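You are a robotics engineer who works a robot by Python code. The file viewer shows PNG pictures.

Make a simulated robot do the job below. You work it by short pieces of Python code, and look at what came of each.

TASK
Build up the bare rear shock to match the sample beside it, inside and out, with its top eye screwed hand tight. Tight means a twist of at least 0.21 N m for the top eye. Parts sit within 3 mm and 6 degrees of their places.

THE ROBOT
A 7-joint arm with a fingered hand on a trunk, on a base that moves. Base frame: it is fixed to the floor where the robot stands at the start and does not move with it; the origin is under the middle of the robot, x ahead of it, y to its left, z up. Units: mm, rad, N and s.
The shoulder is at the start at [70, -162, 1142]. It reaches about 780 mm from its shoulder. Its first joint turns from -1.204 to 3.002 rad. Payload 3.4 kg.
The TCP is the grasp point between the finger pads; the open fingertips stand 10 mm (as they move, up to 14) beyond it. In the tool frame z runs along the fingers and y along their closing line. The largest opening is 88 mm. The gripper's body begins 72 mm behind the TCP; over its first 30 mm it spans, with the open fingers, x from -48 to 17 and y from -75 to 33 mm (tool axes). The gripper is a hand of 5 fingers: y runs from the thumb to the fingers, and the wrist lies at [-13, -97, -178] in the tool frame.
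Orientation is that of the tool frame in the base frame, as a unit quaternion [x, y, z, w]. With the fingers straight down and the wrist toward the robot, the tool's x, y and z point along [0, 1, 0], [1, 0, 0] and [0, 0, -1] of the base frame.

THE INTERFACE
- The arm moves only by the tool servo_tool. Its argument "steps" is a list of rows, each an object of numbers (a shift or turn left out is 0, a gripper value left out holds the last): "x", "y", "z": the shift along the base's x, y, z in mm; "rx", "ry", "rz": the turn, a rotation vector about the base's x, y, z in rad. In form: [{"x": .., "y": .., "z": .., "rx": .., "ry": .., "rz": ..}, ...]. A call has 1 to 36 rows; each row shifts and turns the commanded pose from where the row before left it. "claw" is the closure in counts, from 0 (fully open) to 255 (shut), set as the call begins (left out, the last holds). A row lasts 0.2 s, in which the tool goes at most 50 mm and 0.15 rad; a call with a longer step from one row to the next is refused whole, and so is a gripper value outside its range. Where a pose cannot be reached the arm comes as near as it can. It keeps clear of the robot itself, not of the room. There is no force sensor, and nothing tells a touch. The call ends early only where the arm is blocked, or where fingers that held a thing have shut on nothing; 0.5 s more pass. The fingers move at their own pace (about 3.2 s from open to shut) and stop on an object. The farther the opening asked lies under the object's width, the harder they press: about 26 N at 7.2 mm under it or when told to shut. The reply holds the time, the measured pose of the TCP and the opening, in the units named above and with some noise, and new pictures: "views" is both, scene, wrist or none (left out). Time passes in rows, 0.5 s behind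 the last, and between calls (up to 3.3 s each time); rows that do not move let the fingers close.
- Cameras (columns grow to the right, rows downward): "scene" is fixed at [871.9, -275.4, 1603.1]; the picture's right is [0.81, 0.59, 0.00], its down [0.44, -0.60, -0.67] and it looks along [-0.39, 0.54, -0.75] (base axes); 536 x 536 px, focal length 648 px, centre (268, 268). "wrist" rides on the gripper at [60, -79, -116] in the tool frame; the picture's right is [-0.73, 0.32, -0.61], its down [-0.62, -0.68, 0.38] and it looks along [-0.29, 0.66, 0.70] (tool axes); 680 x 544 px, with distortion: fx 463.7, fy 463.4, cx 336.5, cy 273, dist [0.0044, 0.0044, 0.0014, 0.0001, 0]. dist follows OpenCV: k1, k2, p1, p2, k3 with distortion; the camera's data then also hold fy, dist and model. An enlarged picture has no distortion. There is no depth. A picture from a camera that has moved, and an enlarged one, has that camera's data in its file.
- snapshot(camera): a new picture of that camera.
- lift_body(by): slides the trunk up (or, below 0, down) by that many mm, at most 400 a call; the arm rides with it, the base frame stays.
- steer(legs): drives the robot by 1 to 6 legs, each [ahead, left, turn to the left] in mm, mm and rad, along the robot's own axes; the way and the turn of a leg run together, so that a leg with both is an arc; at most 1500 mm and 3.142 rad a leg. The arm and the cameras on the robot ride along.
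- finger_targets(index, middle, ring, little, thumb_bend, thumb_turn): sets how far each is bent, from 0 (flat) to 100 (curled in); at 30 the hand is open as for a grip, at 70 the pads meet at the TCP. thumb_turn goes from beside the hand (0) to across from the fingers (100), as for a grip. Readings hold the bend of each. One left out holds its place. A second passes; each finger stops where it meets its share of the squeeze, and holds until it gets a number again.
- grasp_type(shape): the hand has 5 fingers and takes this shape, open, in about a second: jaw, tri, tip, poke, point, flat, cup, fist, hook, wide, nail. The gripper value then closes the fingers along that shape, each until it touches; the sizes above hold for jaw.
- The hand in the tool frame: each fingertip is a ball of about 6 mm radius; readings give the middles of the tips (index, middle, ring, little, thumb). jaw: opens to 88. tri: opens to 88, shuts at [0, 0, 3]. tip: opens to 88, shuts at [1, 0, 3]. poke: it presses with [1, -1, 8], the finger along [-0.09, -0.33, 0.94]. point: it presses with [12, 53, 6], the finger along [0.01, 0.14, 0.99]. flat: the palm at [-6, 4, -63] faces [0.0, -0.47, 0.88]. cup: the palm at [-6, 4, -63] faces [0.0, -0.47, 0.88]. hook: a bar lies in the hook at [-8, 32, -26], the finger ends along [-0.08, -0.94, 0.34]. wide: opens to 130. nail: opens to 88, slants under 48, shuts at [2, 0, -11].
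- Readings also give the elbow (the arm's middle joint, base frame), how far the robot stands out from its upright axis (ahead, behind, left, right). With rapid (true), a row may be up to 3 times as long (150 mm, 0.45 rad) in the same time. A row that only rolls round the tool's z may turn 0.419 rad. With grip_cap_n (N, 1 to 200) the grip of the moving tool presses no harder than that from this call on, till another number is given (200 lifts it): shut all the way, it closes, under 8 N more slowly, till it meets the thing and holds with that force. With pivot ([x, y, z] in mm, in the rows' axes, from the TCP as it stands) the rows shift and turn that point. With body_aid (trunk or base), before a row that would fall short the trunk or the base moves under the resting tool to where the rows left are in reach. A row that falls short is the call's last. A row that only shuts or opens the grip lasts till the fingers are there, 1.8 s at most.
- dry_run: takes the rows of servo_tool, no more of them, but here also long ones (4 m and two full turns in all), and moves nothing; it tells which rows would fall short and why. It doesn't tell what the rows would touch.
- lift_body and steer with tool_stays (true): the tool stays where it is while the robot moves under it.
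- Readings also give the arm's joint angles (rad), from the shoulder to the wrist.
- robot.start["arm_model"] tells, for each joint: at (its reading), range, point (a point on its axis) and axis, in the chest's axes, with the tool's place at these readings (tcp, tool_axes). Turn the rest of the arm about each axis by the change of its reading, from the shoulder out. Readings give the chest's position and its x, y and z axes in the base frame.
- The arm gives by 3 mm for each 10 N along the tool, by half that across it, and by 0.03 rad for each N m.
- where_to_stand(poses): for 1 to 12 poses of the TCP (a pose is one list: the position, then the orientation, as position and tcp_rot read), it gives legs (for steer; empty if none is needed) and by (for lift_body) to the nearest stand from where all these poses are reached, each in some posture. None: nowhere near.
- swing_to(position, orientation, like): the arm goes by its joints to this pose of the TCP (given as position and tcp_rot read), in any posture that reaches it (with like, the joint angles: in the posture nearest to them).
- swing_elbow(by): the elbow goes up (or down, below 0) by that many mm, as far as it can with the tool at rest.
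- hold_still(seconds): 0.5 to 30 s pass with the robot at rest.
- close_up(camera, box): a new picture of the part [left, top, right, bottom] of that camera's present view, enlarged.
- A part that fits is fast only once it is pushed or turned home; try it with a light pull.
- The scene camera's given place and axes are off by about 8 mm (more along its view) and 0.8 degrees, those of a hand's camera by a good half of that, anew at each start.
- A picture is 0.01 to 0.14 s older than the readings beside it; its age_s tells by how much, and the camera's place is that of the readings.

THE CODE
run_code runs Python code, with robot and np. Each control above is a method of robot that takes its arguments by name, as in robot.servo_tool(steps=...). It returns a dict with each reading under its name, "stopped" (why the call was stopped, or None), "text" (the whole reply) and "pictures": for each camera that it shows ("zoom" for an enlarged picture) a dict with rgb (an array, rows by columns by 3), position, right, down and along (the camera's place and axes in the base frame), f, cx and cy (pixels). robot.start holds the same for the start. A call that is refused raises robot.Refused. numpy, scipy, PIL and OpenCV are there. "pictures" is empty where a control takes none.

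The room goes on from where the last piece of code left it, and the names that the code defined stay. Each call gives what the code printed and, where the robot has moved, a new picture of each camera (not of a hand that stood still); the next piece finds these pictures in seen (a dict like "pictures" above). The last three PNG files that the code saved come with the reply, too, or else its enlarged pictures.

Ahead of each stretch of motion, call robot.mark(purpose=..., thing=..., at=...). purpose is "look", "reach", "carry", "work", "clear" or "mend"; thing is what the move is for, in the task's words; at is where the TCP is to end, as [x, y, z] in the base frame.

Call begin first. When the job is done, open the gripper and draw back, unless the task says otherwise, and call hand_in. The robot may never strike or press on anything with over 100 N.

Request:
begin()

```text
The code runs in /workdir/runs/start0.
clock: 0.0
position: [291.9, 162.0, 1249.0]
tcp_rot: [0.706, 0.708, 0.0, -0.001]
finger_gap: 87.9
shape: jaw
bend: [30.0, 30.0, 30.0, 30.0, 30.0, 97.0]
fingertips: [[4.5, 47.9, 2.2], [-9.3, 49.9, 3.3], [-23.4, 50.1, -0.2], [-36.4, 48.1, -15.4], [0.1, -49.4, 1.7]]
joint angles: [2.848, -0.077, -1.696, 1.592, -0.937, 1.41, -1.567]
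elbow: [163.1, -109.4, 1432.7]
trunk travel left (down, up): [-628.0, 312.0]
robot x, y, heading: [-0.7, 0.3, 0.002]
stands out: [355.0, 261.0, 261.0, 261.0]
chest position: [0.2, -0.9, 1141.5]
chest axes: [[1.0, 0.0, 0.0], [0.0, 1.0, 0.0003], [0.0, -0.0003, 1.0]]
at 0 s; pictures: scene, wrist
```

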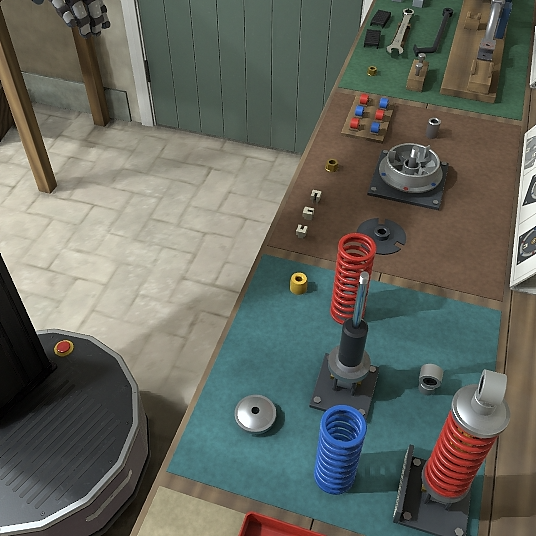

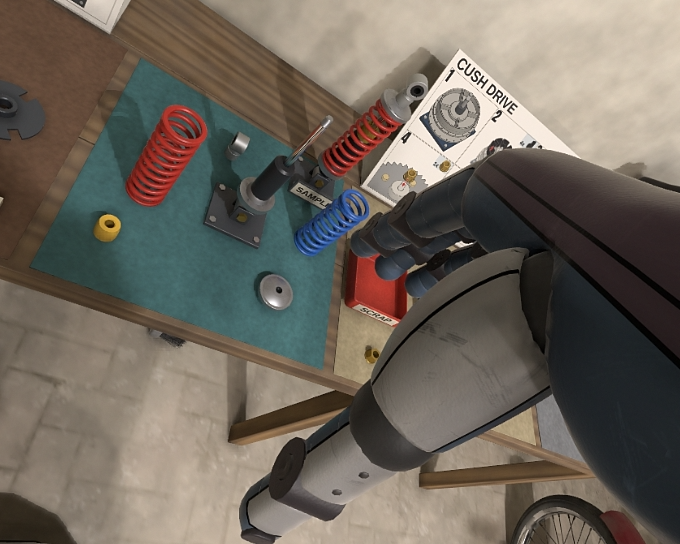

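```python
from PIL import Image
import json
print({k:v for k,v in robot.start.items() if k not in('pictures',)})
for k,p in robot.start['pictures'].items():
    print(k,{a:b for a,b in p.items() if a!='rgb'})
def zoom(cam,box,name):
    r=robot.close_up(camera=cam,box=box)
    p=r['pictures']['zoom']
    Image.fromarray(p['rgb']).save(name+'.png')
    print(name,p['rgb'].shape,{a:b for a,b in p.items() if a!='rgb'})
    return p
z1=zoom('scene',[380,360,536,536],'z1')
z2=zoom('scene',[270,220,440,430],'z2')
z3=zoom('wrist',[280,60,440,220],'z3')
```

```text
{'stopped': None, 'text': 'clock: 0.0\nposition: [291.9, 162.0, 1249.0]\ntcp_rot: [0.706, 0.708, 0.0, -0.001]\nfinger_gap: 87.9\nshape: jaw\nbend: [30.0, 30.0, 30.0, 30.0, 30.0, 97.0]\nfingertips: [[4.5, 47.9, 2.2], [-9.3, 49.9, 3.3], [-23.4, 50.1, -0.2], [-36.4, 48.1, -15.4], [0.1, -49.4, 1.7]]\njoint angles: [2.848, -0.077, -1.696, 1.592, -0.937, 1.41, -1.567]\nelbow: [163.1, -109.4, 1432.7]\ntrunk travel left (down, up): [-628.0, 312.0]\nrobot x, y, heading: [-0.7, 0.3, 0.002]\nstands out: [355.0, 261.0, 261.0, 261.0]\nchest position: [0.2, -0.9, 1141.5]\nchest axes: [[1.0, 0.0, 0.0], [0.0, 1.0, 0.0003], [0.0, -0.0003, 1.0]]', 'clock': 0.0, 'position': [291.9, 162.0, 1249.0], 'tcp_rot': [0.706, 0.708, 0.0, -0.001], 'finger_gap': 87.9, 'shape': 'jaw', 'bend': [30.0, 30.0, 30.0, 30.0, 30.0, 97.0], 'fingertips': [[4.5, 47.9, 2.2], [-9.3, 49.9, 3.3], [-23.4, 50.1, -0.2], [-36.4, 48.1, -15.4], [0.1, -49.4, 1.7]], 'joint angles': [2.848, -0.077, -1.696, 1.592, -0.937, 1.41, -1.567], 'elbow': [163.1, -109.4, 1432.7], 'trunk travel left (down, up)': [-628.0, 312.0], 'robot x, y, heading': [-0.7, 0.3, 0.002], 'stands out': [355.0, 261.0, 261.0, 261.0], 'chest position': [0.2, -0.9, 1141.5], 'chest axes': [[1.0, 0.0, 0.0],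 [0.0, 1.0, 0.0003], [0.0, -0.0003, 1.0]], 'arm_model': {'at': [2.84768, -0.07697, -1.69681, 1.59139, -0.93637, 1.40988, -1.56678], 'range': [[-1.15192, 2.96706], [-0.40143, 2.56563], [-2.56563, 2.56563], [0.03491, 2.51327], [-2.86234, 2.86234], [-1.41372, 1.41372], [-3.00197, 3.00197]], 'point': [[70.0, -94.7, 0.0], [70.0, -161.3, 0.1], [96.7, -154.1, 88.5], [162.0, -109.2, 291.7], [178.0, -23.9, 308.1], [194.4, 151.3, 285.1], [227.5, 151.4, 241.2]], 'axis': [[0.0, -1.0, 0.0003], [0.9571, -0.0001, -0.2897], [0.2888, 0.0772, 0.9543], [-0.9523, 0.1254, 0.2781], [0.0922, 0.9873, -0.1294], [-0.7987, -0.0043, -0.6017], [0.6017, 0.0013, -0.7987]], 'slides': [False, False, False, False, False, False, False], 'tcp': [291.2, 164.2, 107.3], 'tool_axes': [[-0.0011, 1.0, 0.0008], [1.0, 0.0011, -0.0001], [-0.0001, 0.0008, -1.0]]}}
scene {'position': array([ 871.9, -275.4, 1603.1]), 'right': array([0.8101, 0.5863, 0.    ]), 'down': array([ 0.437 , -0.6037, -0.6668]), 'along': array([-0.3909,  0.5401, -0.7453]), 'f': 648.0, 'cx': 268.0, 'cy': 268.0, 'age_s': 0.103}
wrist {'position': array([ 212.8,  223.1, 1366. ]), 'right': array([ 0.3246, -0.7258,  0.6066]), 'down': array([-0.6806, -0.6246, -0.383 ]), 'along': array([ 0.6568, -0.2884, -0.6967]), 'f': 463.7, 'cx': 336.5, 'cy': 273.0, 'fy': 463.4, 'dist': array([0.0044, 0.0044, 0.0014, 0.0001, 0.    ]), 'model': 'radial', 'age_s': 0.018}
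z1 (536, 536, 3) {'position': array([ 871.9, -275.4, 1603.1]), 'right': array([0.8101, 0.5863, 0.    ]), 'down': array([ 0.437 , -0.6037, -0.6668]), 'along': array([-0.3909,  0.5401, -0.7453]), 'f': 1973.4, 'cx': -280.2, 'cy': -280.2, 'age_s': 0.103}
z2 (536, 536, 3) {'position': array([ 871.9, -275.4, 1603.1]), 'right': array([0.8101, 0.5863, 0.    ]), 'down': array([ 0.437 , -0.6037, -0.6668]), 'along': array([-0.3909,  0.5401, -0.7453]), 'f': 1653.9, 'cx': 45.9, 'cy': 122.5, 'age_s': 0.103}
z3 (545, 680, 3) {'position': array([ 212.8,  223.1, 1366. ]), 'right': array([ 0.3246, -0.7258,  0.6066]), 'down': array([-0.6806, -0.6246, -0.383 ]), 'along': array([ 0.6568, -0.2884, -0.6967]), 'f': 1578.1, 'cx': 260.0, 'cy': 725.8, 'age_s': 0.018}
at 0 s; pictures: z1.png, z2.png, z3.png
```

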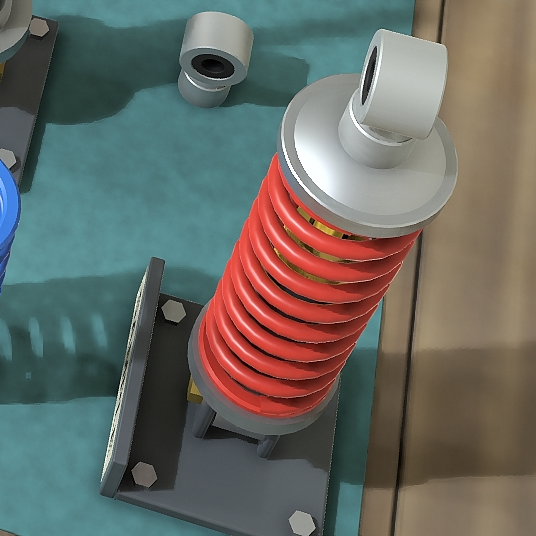

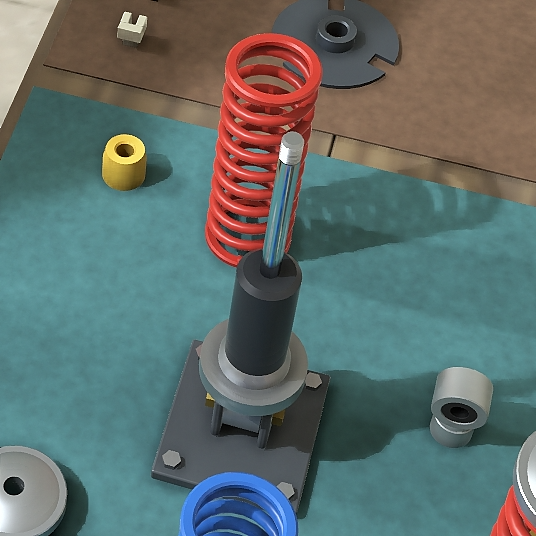

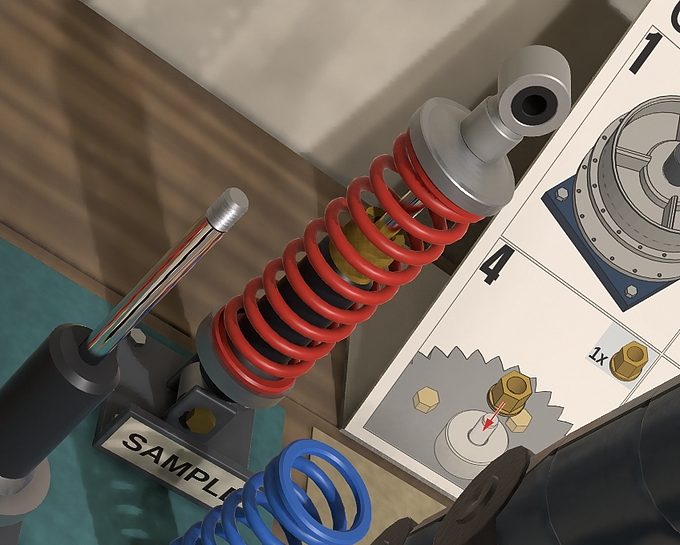

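```python
z4=zoom('wrist',[340,70,435,160],'z4')
z5=zoom('wrist',[195,100,345,255],'z5')
z6=zoom('wrist',[80,95,230,250],'z6')
```

```text
z4 (545, 680, 3) {'position': array([ 212.8,  223.1, 1366. ]), 'right': array([ 0.3246, -0.7258,  0.6066]), 'down': array([-0.6806, -0.6246, -0.383 ]), 'along': array([ 0.6568, -0.2884, -0.6967]), 'f': 2805.4, 'cx': 31.4, 'cy': 1229.8, 'age_s': 0.018}
z5 (545, 680, 3) {'position': array([ 212.8,  223.1, 1366. ]), 'right': array([ 0.3246, -0.7258,  0.6066]), 'down': array([-0.6806, -0.6246, -0.383 ]), 'along': array([ 0.6568, -0.2884, -0.6967]), 'f': 1628.4, 'cx': 573.3, 'cy': 608.5, 'age_s': 0.018}
z6 (545, 680, 3) {'position': array([ 212.8,  223.1, 1366. ]), 'right': array([ 0.3246, -0.7258,  0.6066]), 'down': array([-0.6806, -0.6246, -0.383 ]), 'along': array([ 0.6568, -0.2884, -0.6967]), 'f': 1629.3, 'cx': 977.1, 'cy': 626.2, 'age_s': 0.018}
at 0 s; pictures: z4.png, z5.png, z6.png
```

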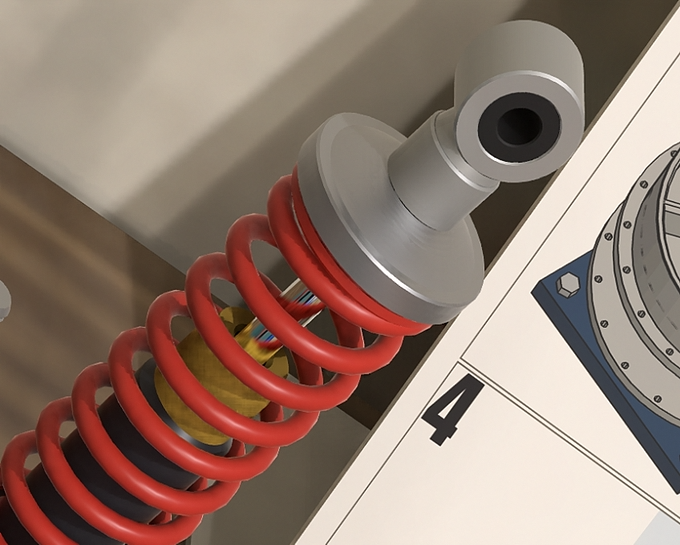

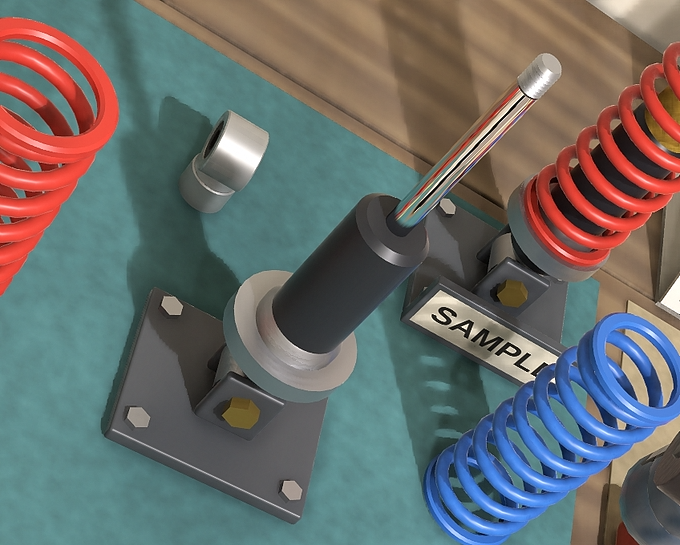

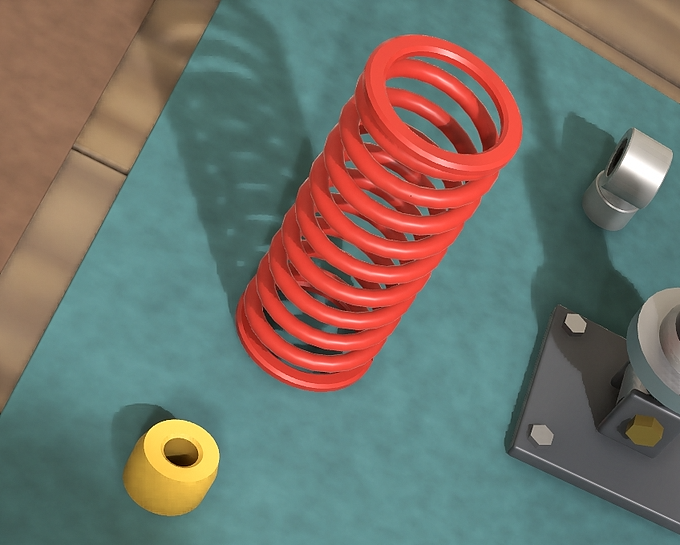

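```python
z7=zoom('scene',[268,253,328,313],'z7')
z8=zoom('scene',[220,380,290,450],'z8')
z9=zoom('scene',[401,348,461,408],'z9')
```

```text
z7 (536, 536, 3) {'position': array([ 871.9, -275.4, 1603.1]), 'right': array([0.8101, 0.5863, 0.    ]), 'down': array([ 0.437 , -0.6037, -0.6668]), 'along': array([-0.3909,  0.5401, -0.7453]), 'f': 5788.7, 'cx': 0.0, 'cy': 134.0, 'age_s': 0.103}
z8 (536, 536, 3) {'position': array([ 871.9, -275.4, 1603.1]), 'right': array([0.8101, 0.5863, 0.    ]), 'down': array([ 0.437 , -0.6037, -0.6668]), 'along': array([-0.3909,  0.5401, -0.7453]), 'f': 4961.7, 'cx': 367.5, 'cy': -857.6, 'age_s': 0.103}
z9 (536, 536, 3) {'position': array([ 871.9, -275.4, 1603.1]), 'right': array([0.8101, 0.5863, 0.    ]), 'down': array([ 0.437 , -0.6037, -0.6668]), 'along': array([-0.3909,  0.5401, -0.7453]), 'f': 5788.7, 'cx': -1188.1, 'cy': -714.7, 'age_s': 0.103}
at 0 s; pictures: z7.png, z8.png, z9.png
```

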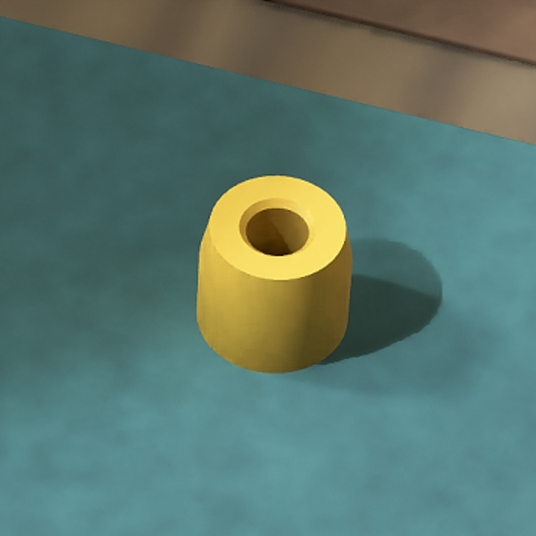

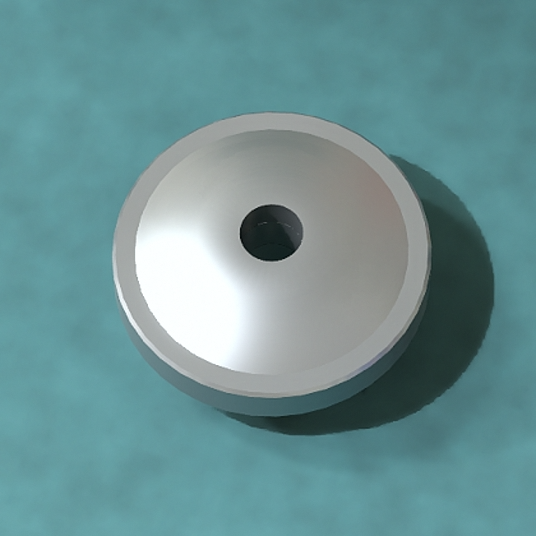

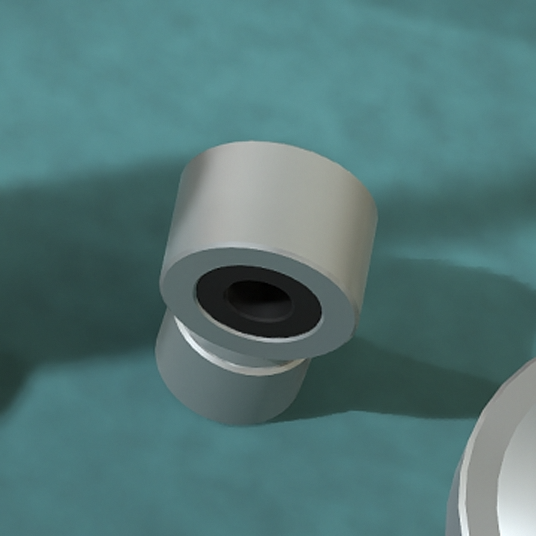

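```python
z10=zoom('wrist',[70,198,145,258],'z10')
z11=zoom('wrist',[237,262,312,322],'z11')
z12=zoom('wrist',[200,116,275,176],'z12')
```

```text
z10 (545, 680, 3) {'position': array([ 212.8,  223.1, 1366. ]), 'right': array([ 0.3246, -0.7258,  0.6066]), 'down': array([-0.6806, -0.6246, -0.383 ]), 'along': array([ 0.6568, -0.2884, -0.6967]), 'f': 4206.1, 'cx': 2414.7, 'cy': 682.1, 'age_s': 0.018}
z11 (545, 680, 3) {'position': array([ 212.8,  223.1, 1366. ]), 'right': array([ 0.3246, -0.7258,  0.6066]), 'down': array([-0.6806, -0.6246, -0.383 ]), 'along': array([ 0.6568, -0.2884, -0.6967]), 'f': 4206.5, 'cx': 902.2, 'cy': 100.3, 'age_s': 0.018}
z12 (545, 680, 3) {'position': array([ 212.8,  223.1, 1366. ]), 'right': array([ 0.3246, -0.7258,  0.6066]), 'down': array([-0.6806, -0.6246, -0.383 ]), 'along': array([ 0.6568, -0.2884, -0.6967]), 'f': 4202.0, 'cx': 1237.1, 'cy': 1424.9, 'age_s': 0.018}
at 0 s; pictures: z10.png, z11.png, z12.png
```

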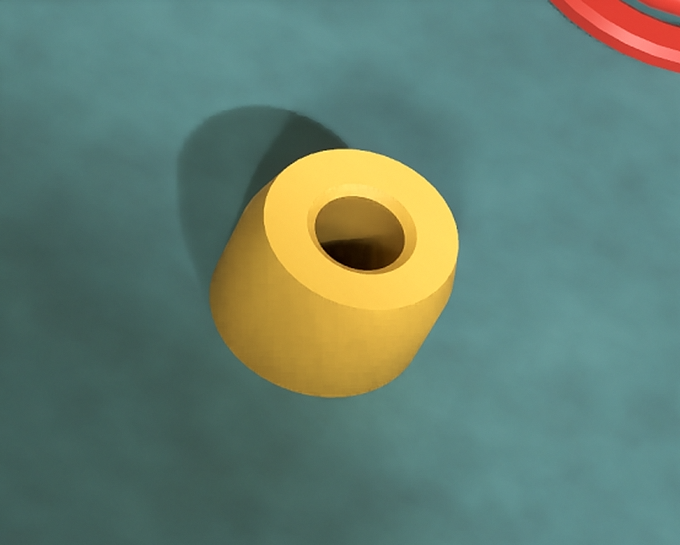

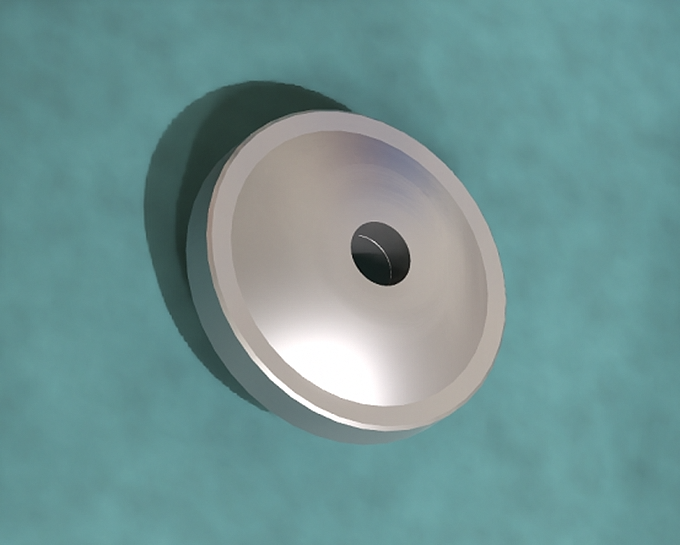

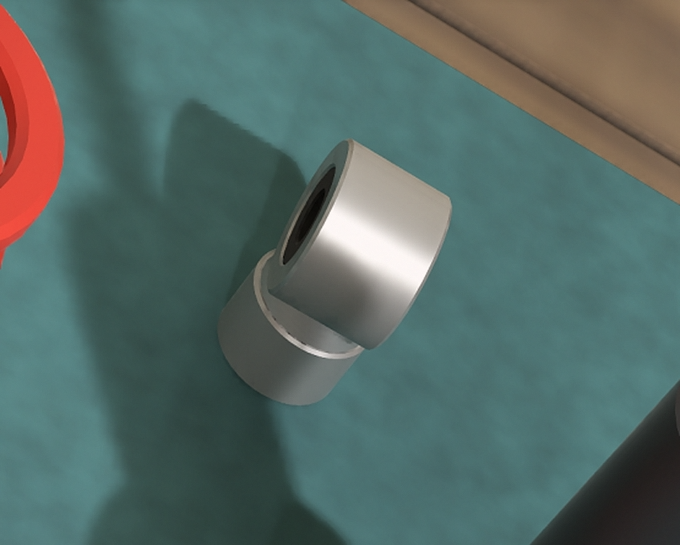

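```python
import cv2
def ray(p,u,v):
    if 'dist' in p and p.get('dist') is not None:
        K=np.array([[p['f'],0,p['cx']],[0,p.get('fy',p['f']),p['cy']],[0,0,1]])
        x,y=cv2.undistortPoints(np.array([[[u,v]]],float),K,np.array(p['dist']))[0,0]
    else:
        x,y=(u-p['cx'])/p['f'],(v-p['cy'])/p['f']
    d=x*np.array(p['right'])+y*np.array(p['down'])+np.array(p['along'])
    return np.array(p['position'],float),d/np.linalg.norm(d)
def tri(*obs):
    A=np.zeros((3,3));b=np.zeros(3);R=[ray(*o) for o in obs]
    for o,d in R:
        M=np.eye(3)-np.outer(d,d);A+=M;b+=M@o
    X=np.linalg.solve(A,b)
    return X.round(1),[round(float(np.linalg.norm(np.cross(X-o,d))),1) for o,d in R]
def onz(p,u,v,z):
    o,d=ray(p,u,v);return o+d*(z-o[2])/d[2]
def proj(p,X):
    X=np.atleast_2d(X)-p['position']
    z=X@p['along'];return np.c_[p['cx']+p['f']*(X@p['right'])/z,p['cy']+p.get('fy',p['f'])*(X@p['down'])/z]
print('bumper top',tri((z7,278,227),(z10,361,229)))
print('cap top',tri((z8,271.5,232),(z11,380.5,253.5)))
print('spring top',tri((z2,273,68),(z6,443,103)))
print('rod top',tri((z2,292,139),(z5,548,65)))
print('body top',tri((z2,270,271),(z5,397,226)))
print('bolt',tri((z2,172,458),(z5,291,490)))
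print('bolt',tri((z2,313,380),(z5,172,305)))
print('eye top',tri((z9,272,200),(z12,390,200)))
print('sample eye face',tri((z1,369,75),(z4,519,127)))
z13=zoom('wrist',[345,110,395,150],'z13')
z14=zoom('wrist',[0,0,200,160],'z14')
z15=zoom('scene',[420,100,536,300],'z15')
```

```text
bumper top (array([525.3, 292.8, 840.7]), [4.5, 4.5])
cap top (array([607.6,  70. , 836.8]), [5.5, 5.5])
spring top (array([611.7, 298. , 961.4]), [4.2, 4.2])
rod top (array([ 679.2,  182.8, 1055.5]), [4.8, 4.8])
body top (array([680.2, 181.4, 960. ]), [4.8, 4.8])
bolt (array([662. , 137.4, 826.5]), [5.2, 5.2])
bolt (array([698.1, 224. , 827.2]), [4.9, 4.9])
eye top (array([771.2, 247.3, 861.4]), [5.4, 5.4])
sample eye face (array([ 845.9,  109.6, 1077.8]), [5.3, 5.3])
z13 (545, 680, 3) {'position': array([ 212.8,  223.1, 1366. ]), 'right': array([ 0.3246, -0.7258,  0.6066]), 'down': array([-0.6806, -0.6246, -0.383 ]), 'along': array([ 0.6568, -0.2884, -0.6967]), 'f': 6309.2, 'cx': -116.0, 'cy': 2220.8, 'age_s': 0.018}
z14 (545, 680, 3) {'position': array([ 212.8,  223.1, 1366. ]), 'right': array([ 0.3246, -0.7258,  0.6066]), 'down': array([-0.6806, -0.6246, -0.383 ]), 'along': array([ 0.6568, -0.2884, -0.6967]), 'f': 1579.7, 'cx': 1143.6, 'cy': 930.4, 'age_s': 0.018}
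z15 (536, 536, 3) {'position': array([ 871.9, -275.4, 1603.1]), 'right': array([0.8101, 0.5863, 0.    ]), 'down': array([ 0.437 , -0.6037, -0.6668]), 'along': array([-0.3909,  0.5401, -0.7453]), 'f': 1736.6, 'cx': -182.2, 'cy': 450.2, 'age_s': 0.103}
at 0 s; pictures: z13.png, z14.png, z15.png
```

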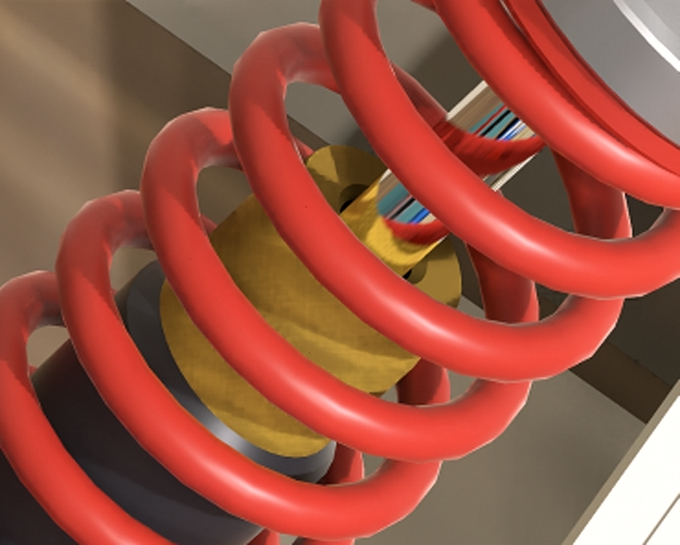

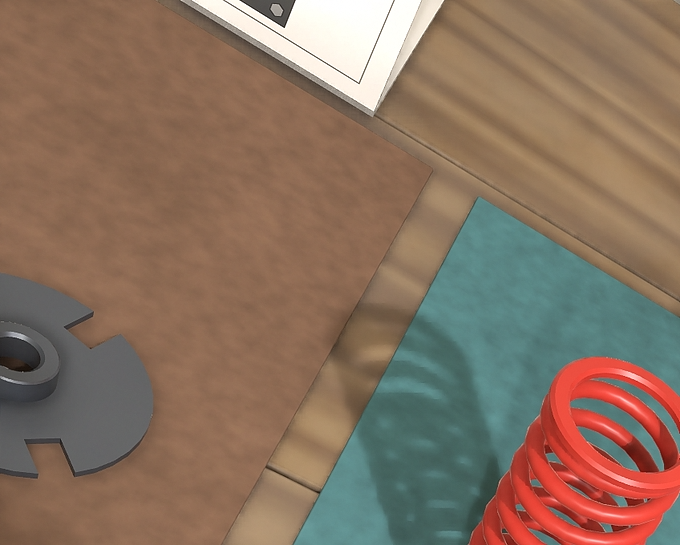

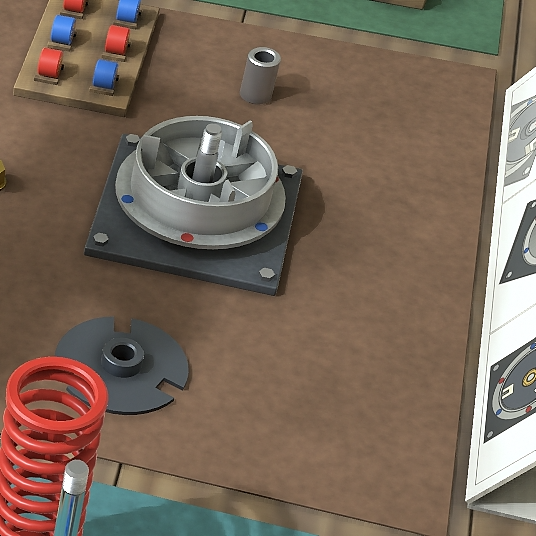

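```python
from scipy.spatial.transform import Rotation as Rot
np.set_printoptions(suppress=True,precision=3,linewidth=160)
for i in range(6):
    r=robot.snapshot(camera='wrist');p=r['pictures']['wrist']
    print(r.get('clock'),r.get('position'),r.get('tcp_rot'),p['position'],p['along'],p['right'])
print(r['text'])
W0=p
S0=robot.snapshot(camera='scene')['pictures']['scene']
for uv in [(135,535),(260,250),(340,80)]: print('edge scene',onz(S0,*uv,815))
for uv in [(0,266),(180,326),(355,388)]: print('edge wrist',onz(W0,*uv,815))
for uv in [(232,440),(422,485)]: print('leg',onz(W0,*uv,0))
print('blue top',tri((S0,343,425),(W0,353,205)))
print('board',onz(W0,362,187,815))
Image.fromarray(S0['rgb']).resize((1072,1072),Image.LANCZOS).save('s0.png')
Image.fromarray(W0['rgb']).resize((1360,1088),Image.LANCZOS).save('w0.png')
```

```text
None None None [ 212.8  223.1 1366. ] [ 0.657 -0.288 -0.697] [ 0.325 -0.726  0.607]
None None None [ 212.8  223.1 1366. ] [ 0.657 -0.288 -0.697] [ 0.325 -0.726  0.607]
None None None [ 212.8  223.1 1366. ] [ 0.657 -0.288 -0.697] [ 0.325 -0.726  0.607]
None None None [ 212.8  223.1 1366. ] [ 0.657 -0.288 -0.697] [ 0.325 -0.726  0.607]
None None None [ 212.8  223.1 1366. ] [ 0.657 -0.288 -0.697] [ 0.325 -0.726  0.607]
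None None None [ 212.8  223.1 1366. ] [ 0.657 -0.288 -0.697] [ 0.325 -0.726  0.607]
taken
edge scene [ 580.54 -143.27  815.  ]
edge scene [424.009 320.607 815.   ]
edge scene [261.133 839.091 815.   ]
edge wrist [423.92  343.336 815.   ]
edge wrist [486.673 156.096 815.   ]
edge wrist [ 572.545 -115.865  815.   ]
leg [ 689.988 -268.861    0.   ]
leg [  943.037 -1047.354     0.   ]
blue top (array([734.7,  66.7, 941.7]), [5.5, 5.5])
board [958.101  25.54  815.   ]
at 0 s; pictures: s0.png, w0.png
```

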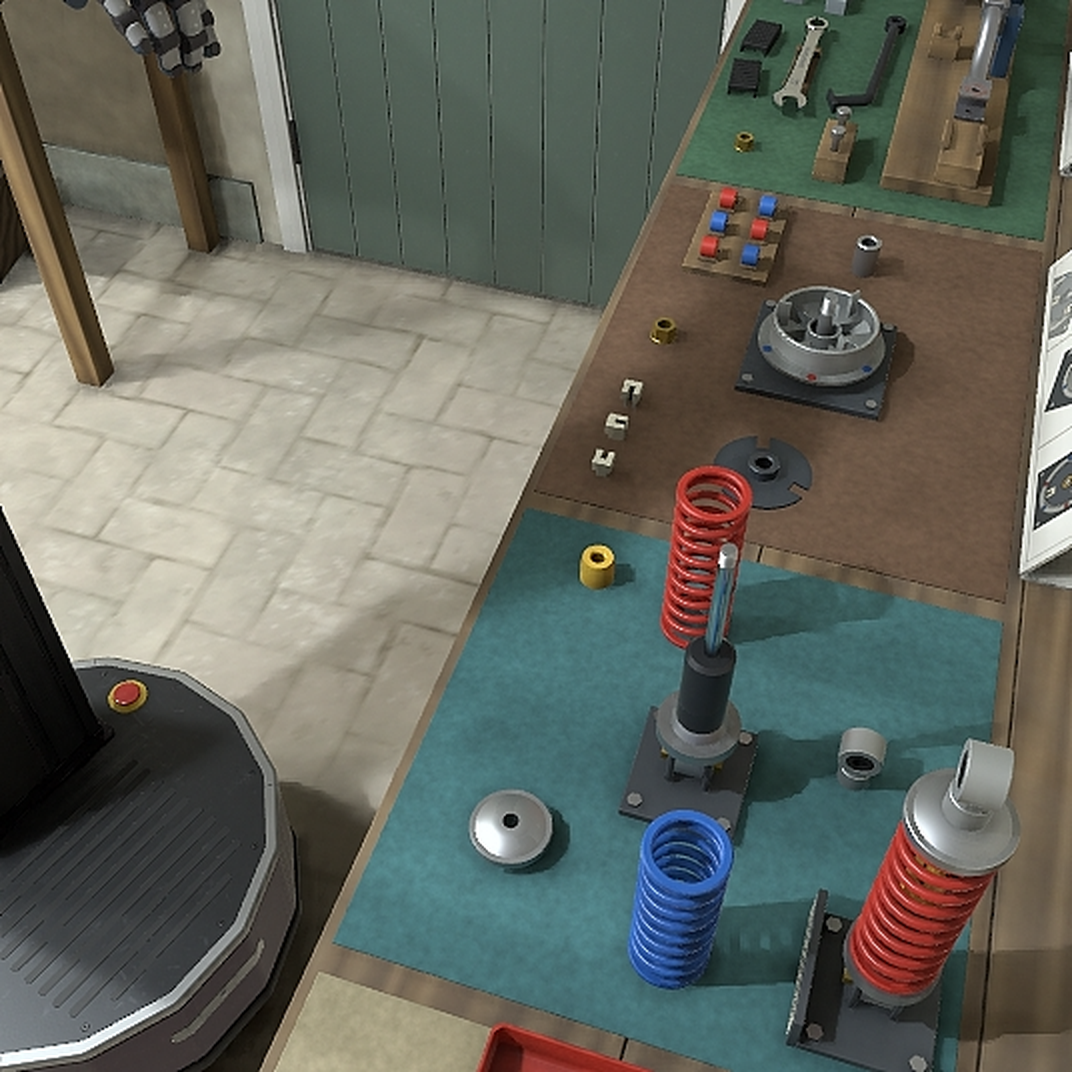

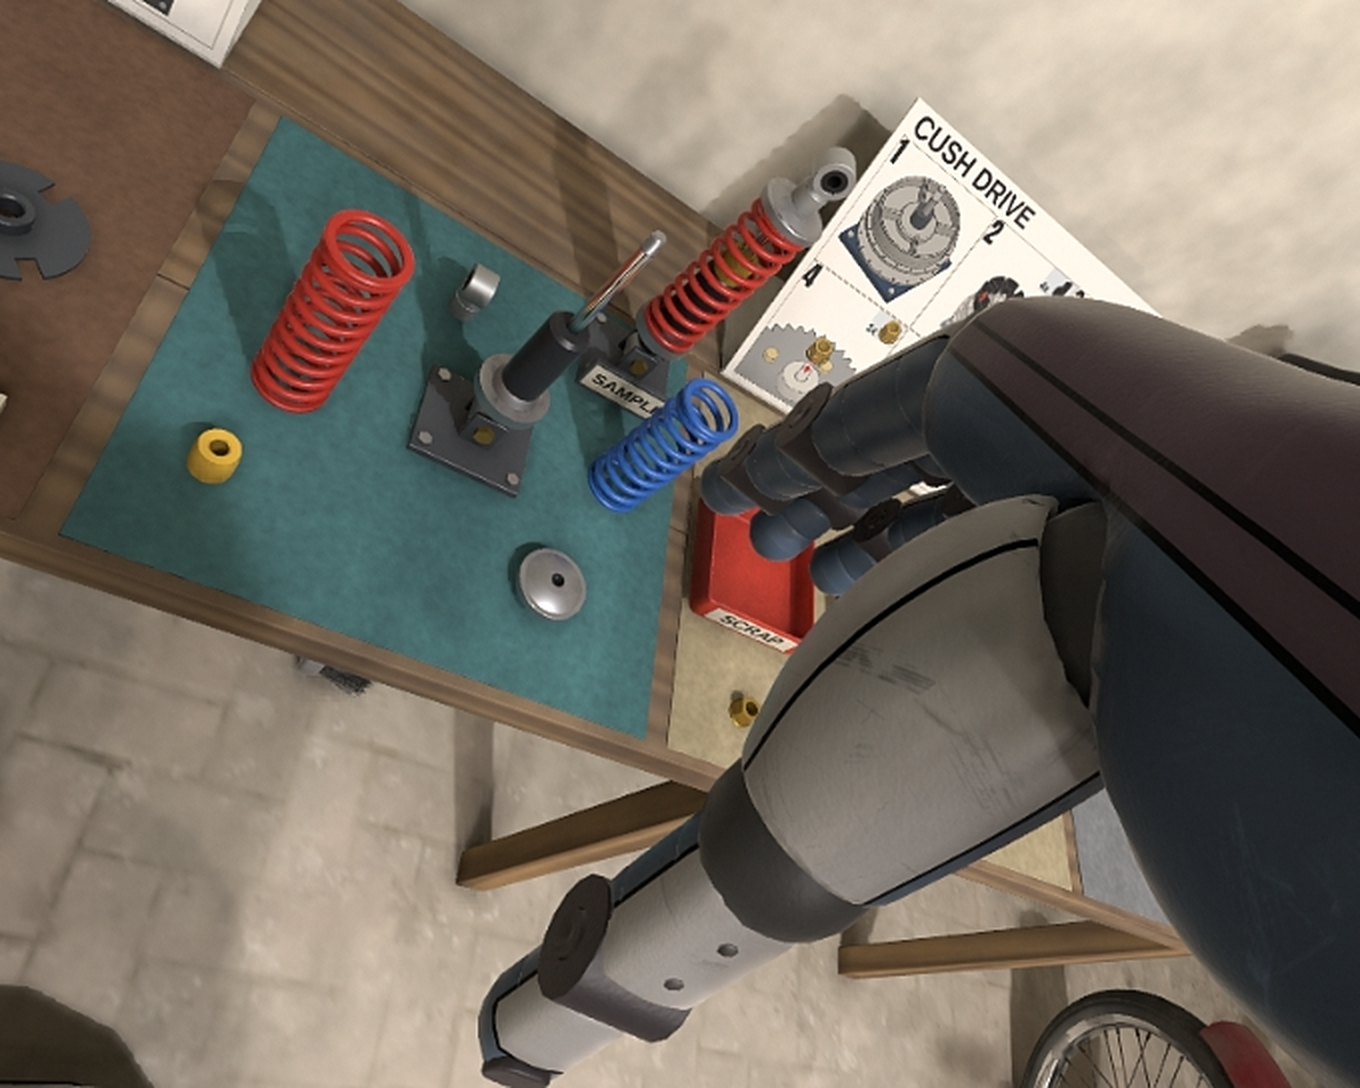

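```python
from scipy.optimize import least_squares
AM=robot.start['arm_model']
q0=np.array(AM['at']);RG=np.array(AM['range']);PT=np.array(AM['point']);AX=np.array(AM['axis']);AX/=np.linalg.norm(AX,axis=1)[:,None]
T0=np.array(AM['tcp']);R0=np.array(AM['tool_axes']).T
def rv(a,t):
    K=np.array([[0,-a[2],a[1]],[a[2],0,-a[0]],[-a[1],a[0],0]]);return np.eye(3)+np.sin(t)*K+(1-np.cos(t))*K@K
def fk(q,full=False):
    R=np.eye(3);t=np.zeros(3);P=[];A=[]
    for i in range(7):
        P.append(R@PT[i]+t);A.append(R@AX[i])
        Ri=rv(AX[i],q[i]-q0[i]);t=t+R@(PT[i]-Ri@PT[i]);R=R@Ri
    if full: return R@T0+t,R@R0,np.array(P),np.array(A)
    return R@T0+t,R@R0
# eye axis heading from silhouettes
a=onz(z12,351,139,860);b=onz(z12,449,198,860);print(a,b,np.degrees(np.arctan2(*(b-a)[[1,0]])),np.linalg.norm(b-a))
a=onz(z12,270,291,845);b=onz(z12,366,349,845);print(a,b,np.degrees(np.arctan2(*(b-a)[[1,0]])),np.linalg.norm(b-a))
a=onz(z9,182,172,848);b=onz(z9,160,282,848);print(a,b,np.degrees(np.arctan2(*(b-a)[[1,0]])),np.linalg.norm(b-a))
a2=onz(z9,378,212,848);b2=onz(z9,358,322,848);print(a2,b2,np.degrees(np.arctan2(*(b2-a2)[[1,0]])),np.linalg.norm(b2-a2),np.linalg.norm(a2-a))
z16=zoom('scene',[315,262,395,342],'z16')
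z17=zoom('wrist',[262,108,345,178],'z17')
z18=zoom('scene',[300,320,400,420],'z18')
```

```text
[782.615 263.009 860.   ] [788.329 244.898 860.   ] -72.48856631121494 18.990687380859516
[757.109 256.644 845.   ] [762.127 238.915 845.   ] -74.19670059305973 18.426358393315986
[754.085 247.1   848.   ] [760.408 227.375 848.   ] -72.226188684087 20.713442126915407
[781.706 258.171 848.   ] [787.835 238.566 848.   ] -72.6395873362773 20.540691547216564 29.757384137102726
z16 (536, 536, 3) {'position': array([ 871.9, -275.4, 1603.1]), 'right': array([0.81 , 0.586, 0.   ]), 'down': array([ 0.437, -0.604, -0.667]), 'along': array([-0.391,  0.54 , -0.745]), 'f': 4341.5, 'cx': -314.9, 'cy': 40.2, 'age_s': 0.103}
z17 (545, 680, 3) {'position': array([ 212.8,  223.1, 1366. ]), 'right': array([ 0.325, -0.726,  0.607]), 'down': array([-0.681, -0.625, -0.383]), 'along': array([ 0.657, -0.288, -0.697]), 'f': 3607.4, 'cx': 596.7, 'cy': 1285.5, 'age_s': 0.018}
z18 (536, 536, 3) {'position': array([ 871.9, -275.4, 1603.1]), 'right': array([0.81 , 0.586, 0.   ]), 'down': array([ 0.437, -0.604, -0.667]), 'along': array([-0.391,  0.54 , -0.745]), 'f': 3473.2, 'cx': -171.5, 'cy': -278.7, 'age_s': 0.103}
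at 0 s; pictures: z16.png, z17.png, z18.png
```

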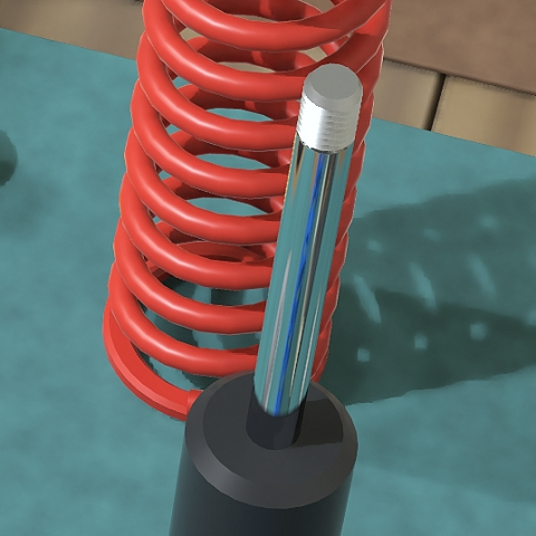

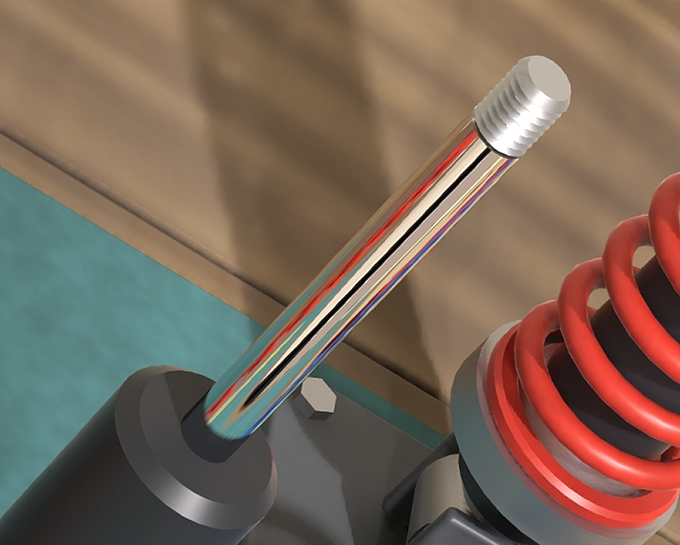

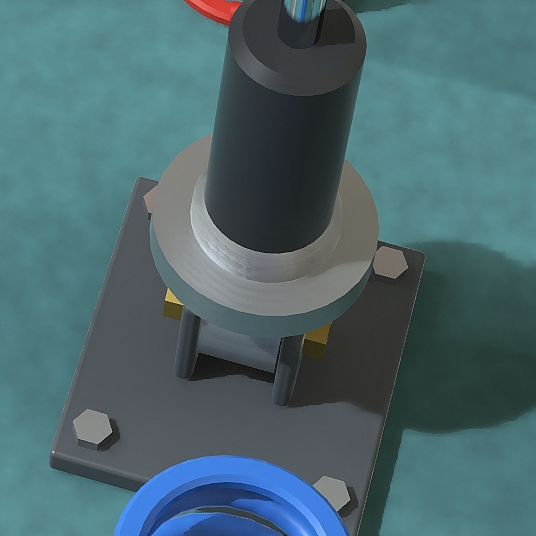

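```python
import time
from PIL import ImageDraw
def mosaic(cam,box,s=5):
    Wd,Hd,f0,cx0,cy0=(536,536,648.,268.,268.) if cam=='scene' else (680,544,463.7,336.5,273.)
    tw,th=Wd/s,Hd/s
    l,t,r_,b=box
    out=np.zeros((int((b-t)*s),int((r_-l)*s),3),np.uint8)
    M=dict(f=f0*s,cx=(cx0-l)*s,cy=(cy0-t)*s)
    nx=int(np.ceil((r_-l-4)/(tw-4)));ny=int(np.ceil((b-t-4)/(th-4)))
    for x in np.linspace(l,max(l,r_-tw),nx):
        for y in np.linspace(t,max(t,b-th),ny):
            x0=int(min(x,Wd-tw));y0=int(min(y,Hd-th))
            p=robot.close_up(camera=cam,box=[x0,y0,min(Wd,int(x0+tw+1)),min(Hd,int(y0+th+1))])['pictures']['zoom']
            k=M['f']/p['f']
            A=np.array([[k,0,M['cx']-k*p['cx']+0.5*k-0.5],[0,k,M['cy']-k*p['cy']+0.5*k-0.5]])
            w=cv2.warpAffine(p['rgb'],A,(out.shape[1],out.shape[0]),flags=cv2.INTER_CUBIC,borderMode=cv2.BORDER_REPLICATE)
            m=cv2.warpAffine(np.ones(p['rgb'].shape[:2],np.uint8),A,(out.shape[1],out.shape[0]),flags=cv2.INTER_NEAREST)>0
            out[m]=w[m]
    M.update(rgb=out,**{k:np.array(p[k]) for k in('position','right','down','along')})
    return M
t=time.time()
MS0=mosaic('scene',[150,130,536,536],6)
MW0=mosaic('wrist',[0,40,460,544],5)
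print(time.time()-t, MS0['rgb'].shape, MW0['rgb'].shape)
def crop(p,u,v,half,k=1):
    # sub-picture with own pinhole data
    A=np.array([[k,0,-(u-half)*k+0.5*k-0.5],[0,k,-(v-half)*k+0.5*k-0.5]],float)
    q=dict(p);q['rgb']=cv2.warpAffine(p['rgb'],A,(int(2*half*k),int(2*half*k)),flags=cv2.INTER_CUBIC if k>=1 else cv2.INTER_AREA)
    q['f']=p['f']*k;q['cx']=(p['cx']-(u-half))*k;q['cy']=(p['cy']-(v-half))*k
    if 'fy' in q:q['fy']=p['fy']*k
    return q
Image.fromarray(MS0['rgb']).resize((MS0['rgb'].shape[1]//2,MS0['rgb'].shape[0]//2),Image.LANCZOS).save('a.png')
Image.fromarray(MW0['rgb']).resize((MW0['rgb'].shape[1]//2,MW0['rgb'].shape[0]//2),Image.LANCZOS).save('b.png')
```

```text
41.99919152259827 (2436, 2316, 3) (2520, 2300, 3)
at 0 s; pictures: a.png, b.png
```

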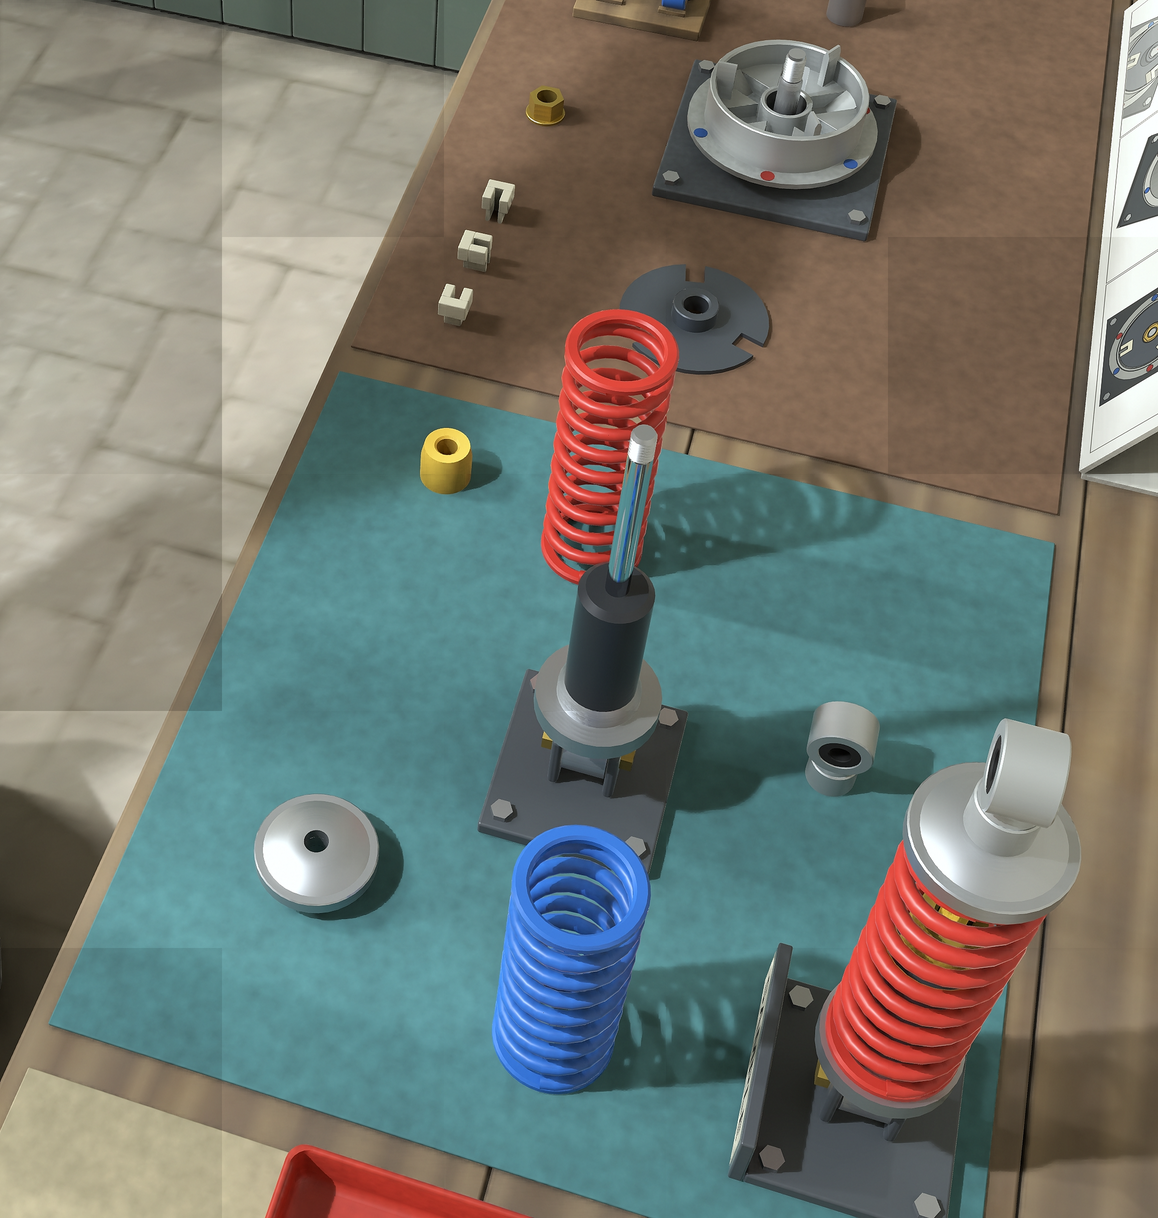

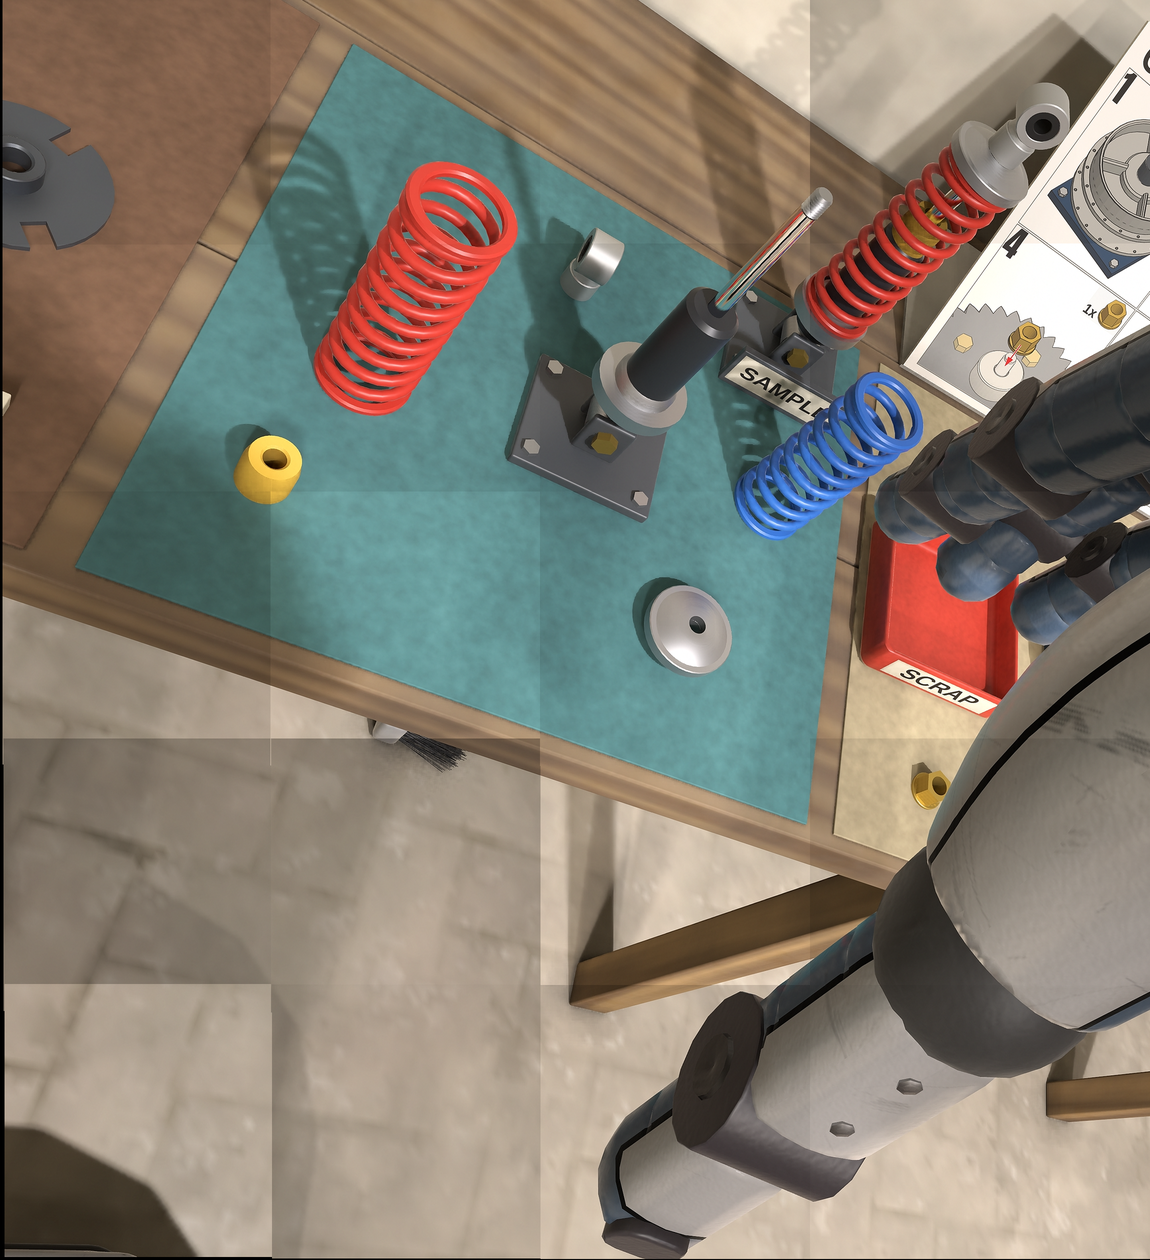

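```python
VIEWS={'S0':MS0,'W0':MW0}
OBS={}
OBS['S0']={k:np.array(v)*2. for k,v in dict(mFL=(338,372),mBL=(1054,544),mFR=(49,1024),bFR=(352,347),bBR=(1058,513),yFL=(29,1069),bump=(447,446),cap=(316,840.5),spr=(622,348),rod=(644,434),boFR=(502,809),boBL=(668,716.5),blue=(581,884),disc=(696,305),seye=(994,769)).items()}
OBS['W0']={k:np.array(v)*2. for k,v in dict(mFL=(76,568),mBL=(352,44),mFR=(805,823),bFR=(24,547),bBR=(320,24),yFL=(835,833),bump=(275,458),cap=(698,624),spr=(462,211),rod=(823,195),boFR=(640,498),boBL=(555,367),blue=(889,409),disc=(15,157),seye=(1042,124),boFL=(531,446)).items()}
CIRC={'bump':(841,[7,12]),'cap':(837,[5.7]),'spr':(961,[21.5,26.5]),'rod':(1055.5,[4]),'blue':(942,[21.5,26.5]),'disc':(830,[6.5,13])}
def circ(p,C,r,n=72,R=np.eye(3)):
    a=np.linspace(0,2*np.pi,n,endpoint=False)
    return proj(p,np.array(C)+r*np.c_[np.cos(a),np.sin(a),0*a]@R.T)
def dots(d,P,col=(0,255,0)):
    for x,y in P: d.rectangle([x-1,y-1,x,y],fill=col)
def sheet(v,name,keys=None,size=280,cols=4,half0=28):
    p=VIEWS[v];keys=keys or list(OBS[v])
    im=Image.new('RGB',(size*cols,size*int(np.ceil(len(keys)/cols))))
    for i,k in enumerate(keys):
        u,w=OBS[v][k];half=half0
        if k in CIRC:
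            C=onz(p,u,w,CIRC[k][0]);half=max(half0,np.abs(circ(p,C,max(CIRC[k][1]))-[u,w]).max()*1.25)
        q=crop(p,u,w,half,size/2/half);I=Image.fromarray(q['rgb']);d=ImageDraw.Draw(I)
        c=size/2
        for a,b in[((c-14,c),(c-4,c)),((c+4,c),(c+14,c)),((c,c-14),(c,c-4)),((c,c+4),(c,c+14))]: d.line([a,b],fill=(255,0,255))
        if k in CIRC:
            for r_ in CIRC[k][1]: dots(d,circ(q,C,r_,48))
        d.text((3,3),f'{k} x{size/2/half:.2f}',fill=(255,255,0))
        im.paste(I,(size*(i%cols),size*(i//cols)))
    im.save(name)
sheet('S0','a.png');sheet('W0','b.png')
```

```text
at 0 s; pictures: a.png, b.png
```

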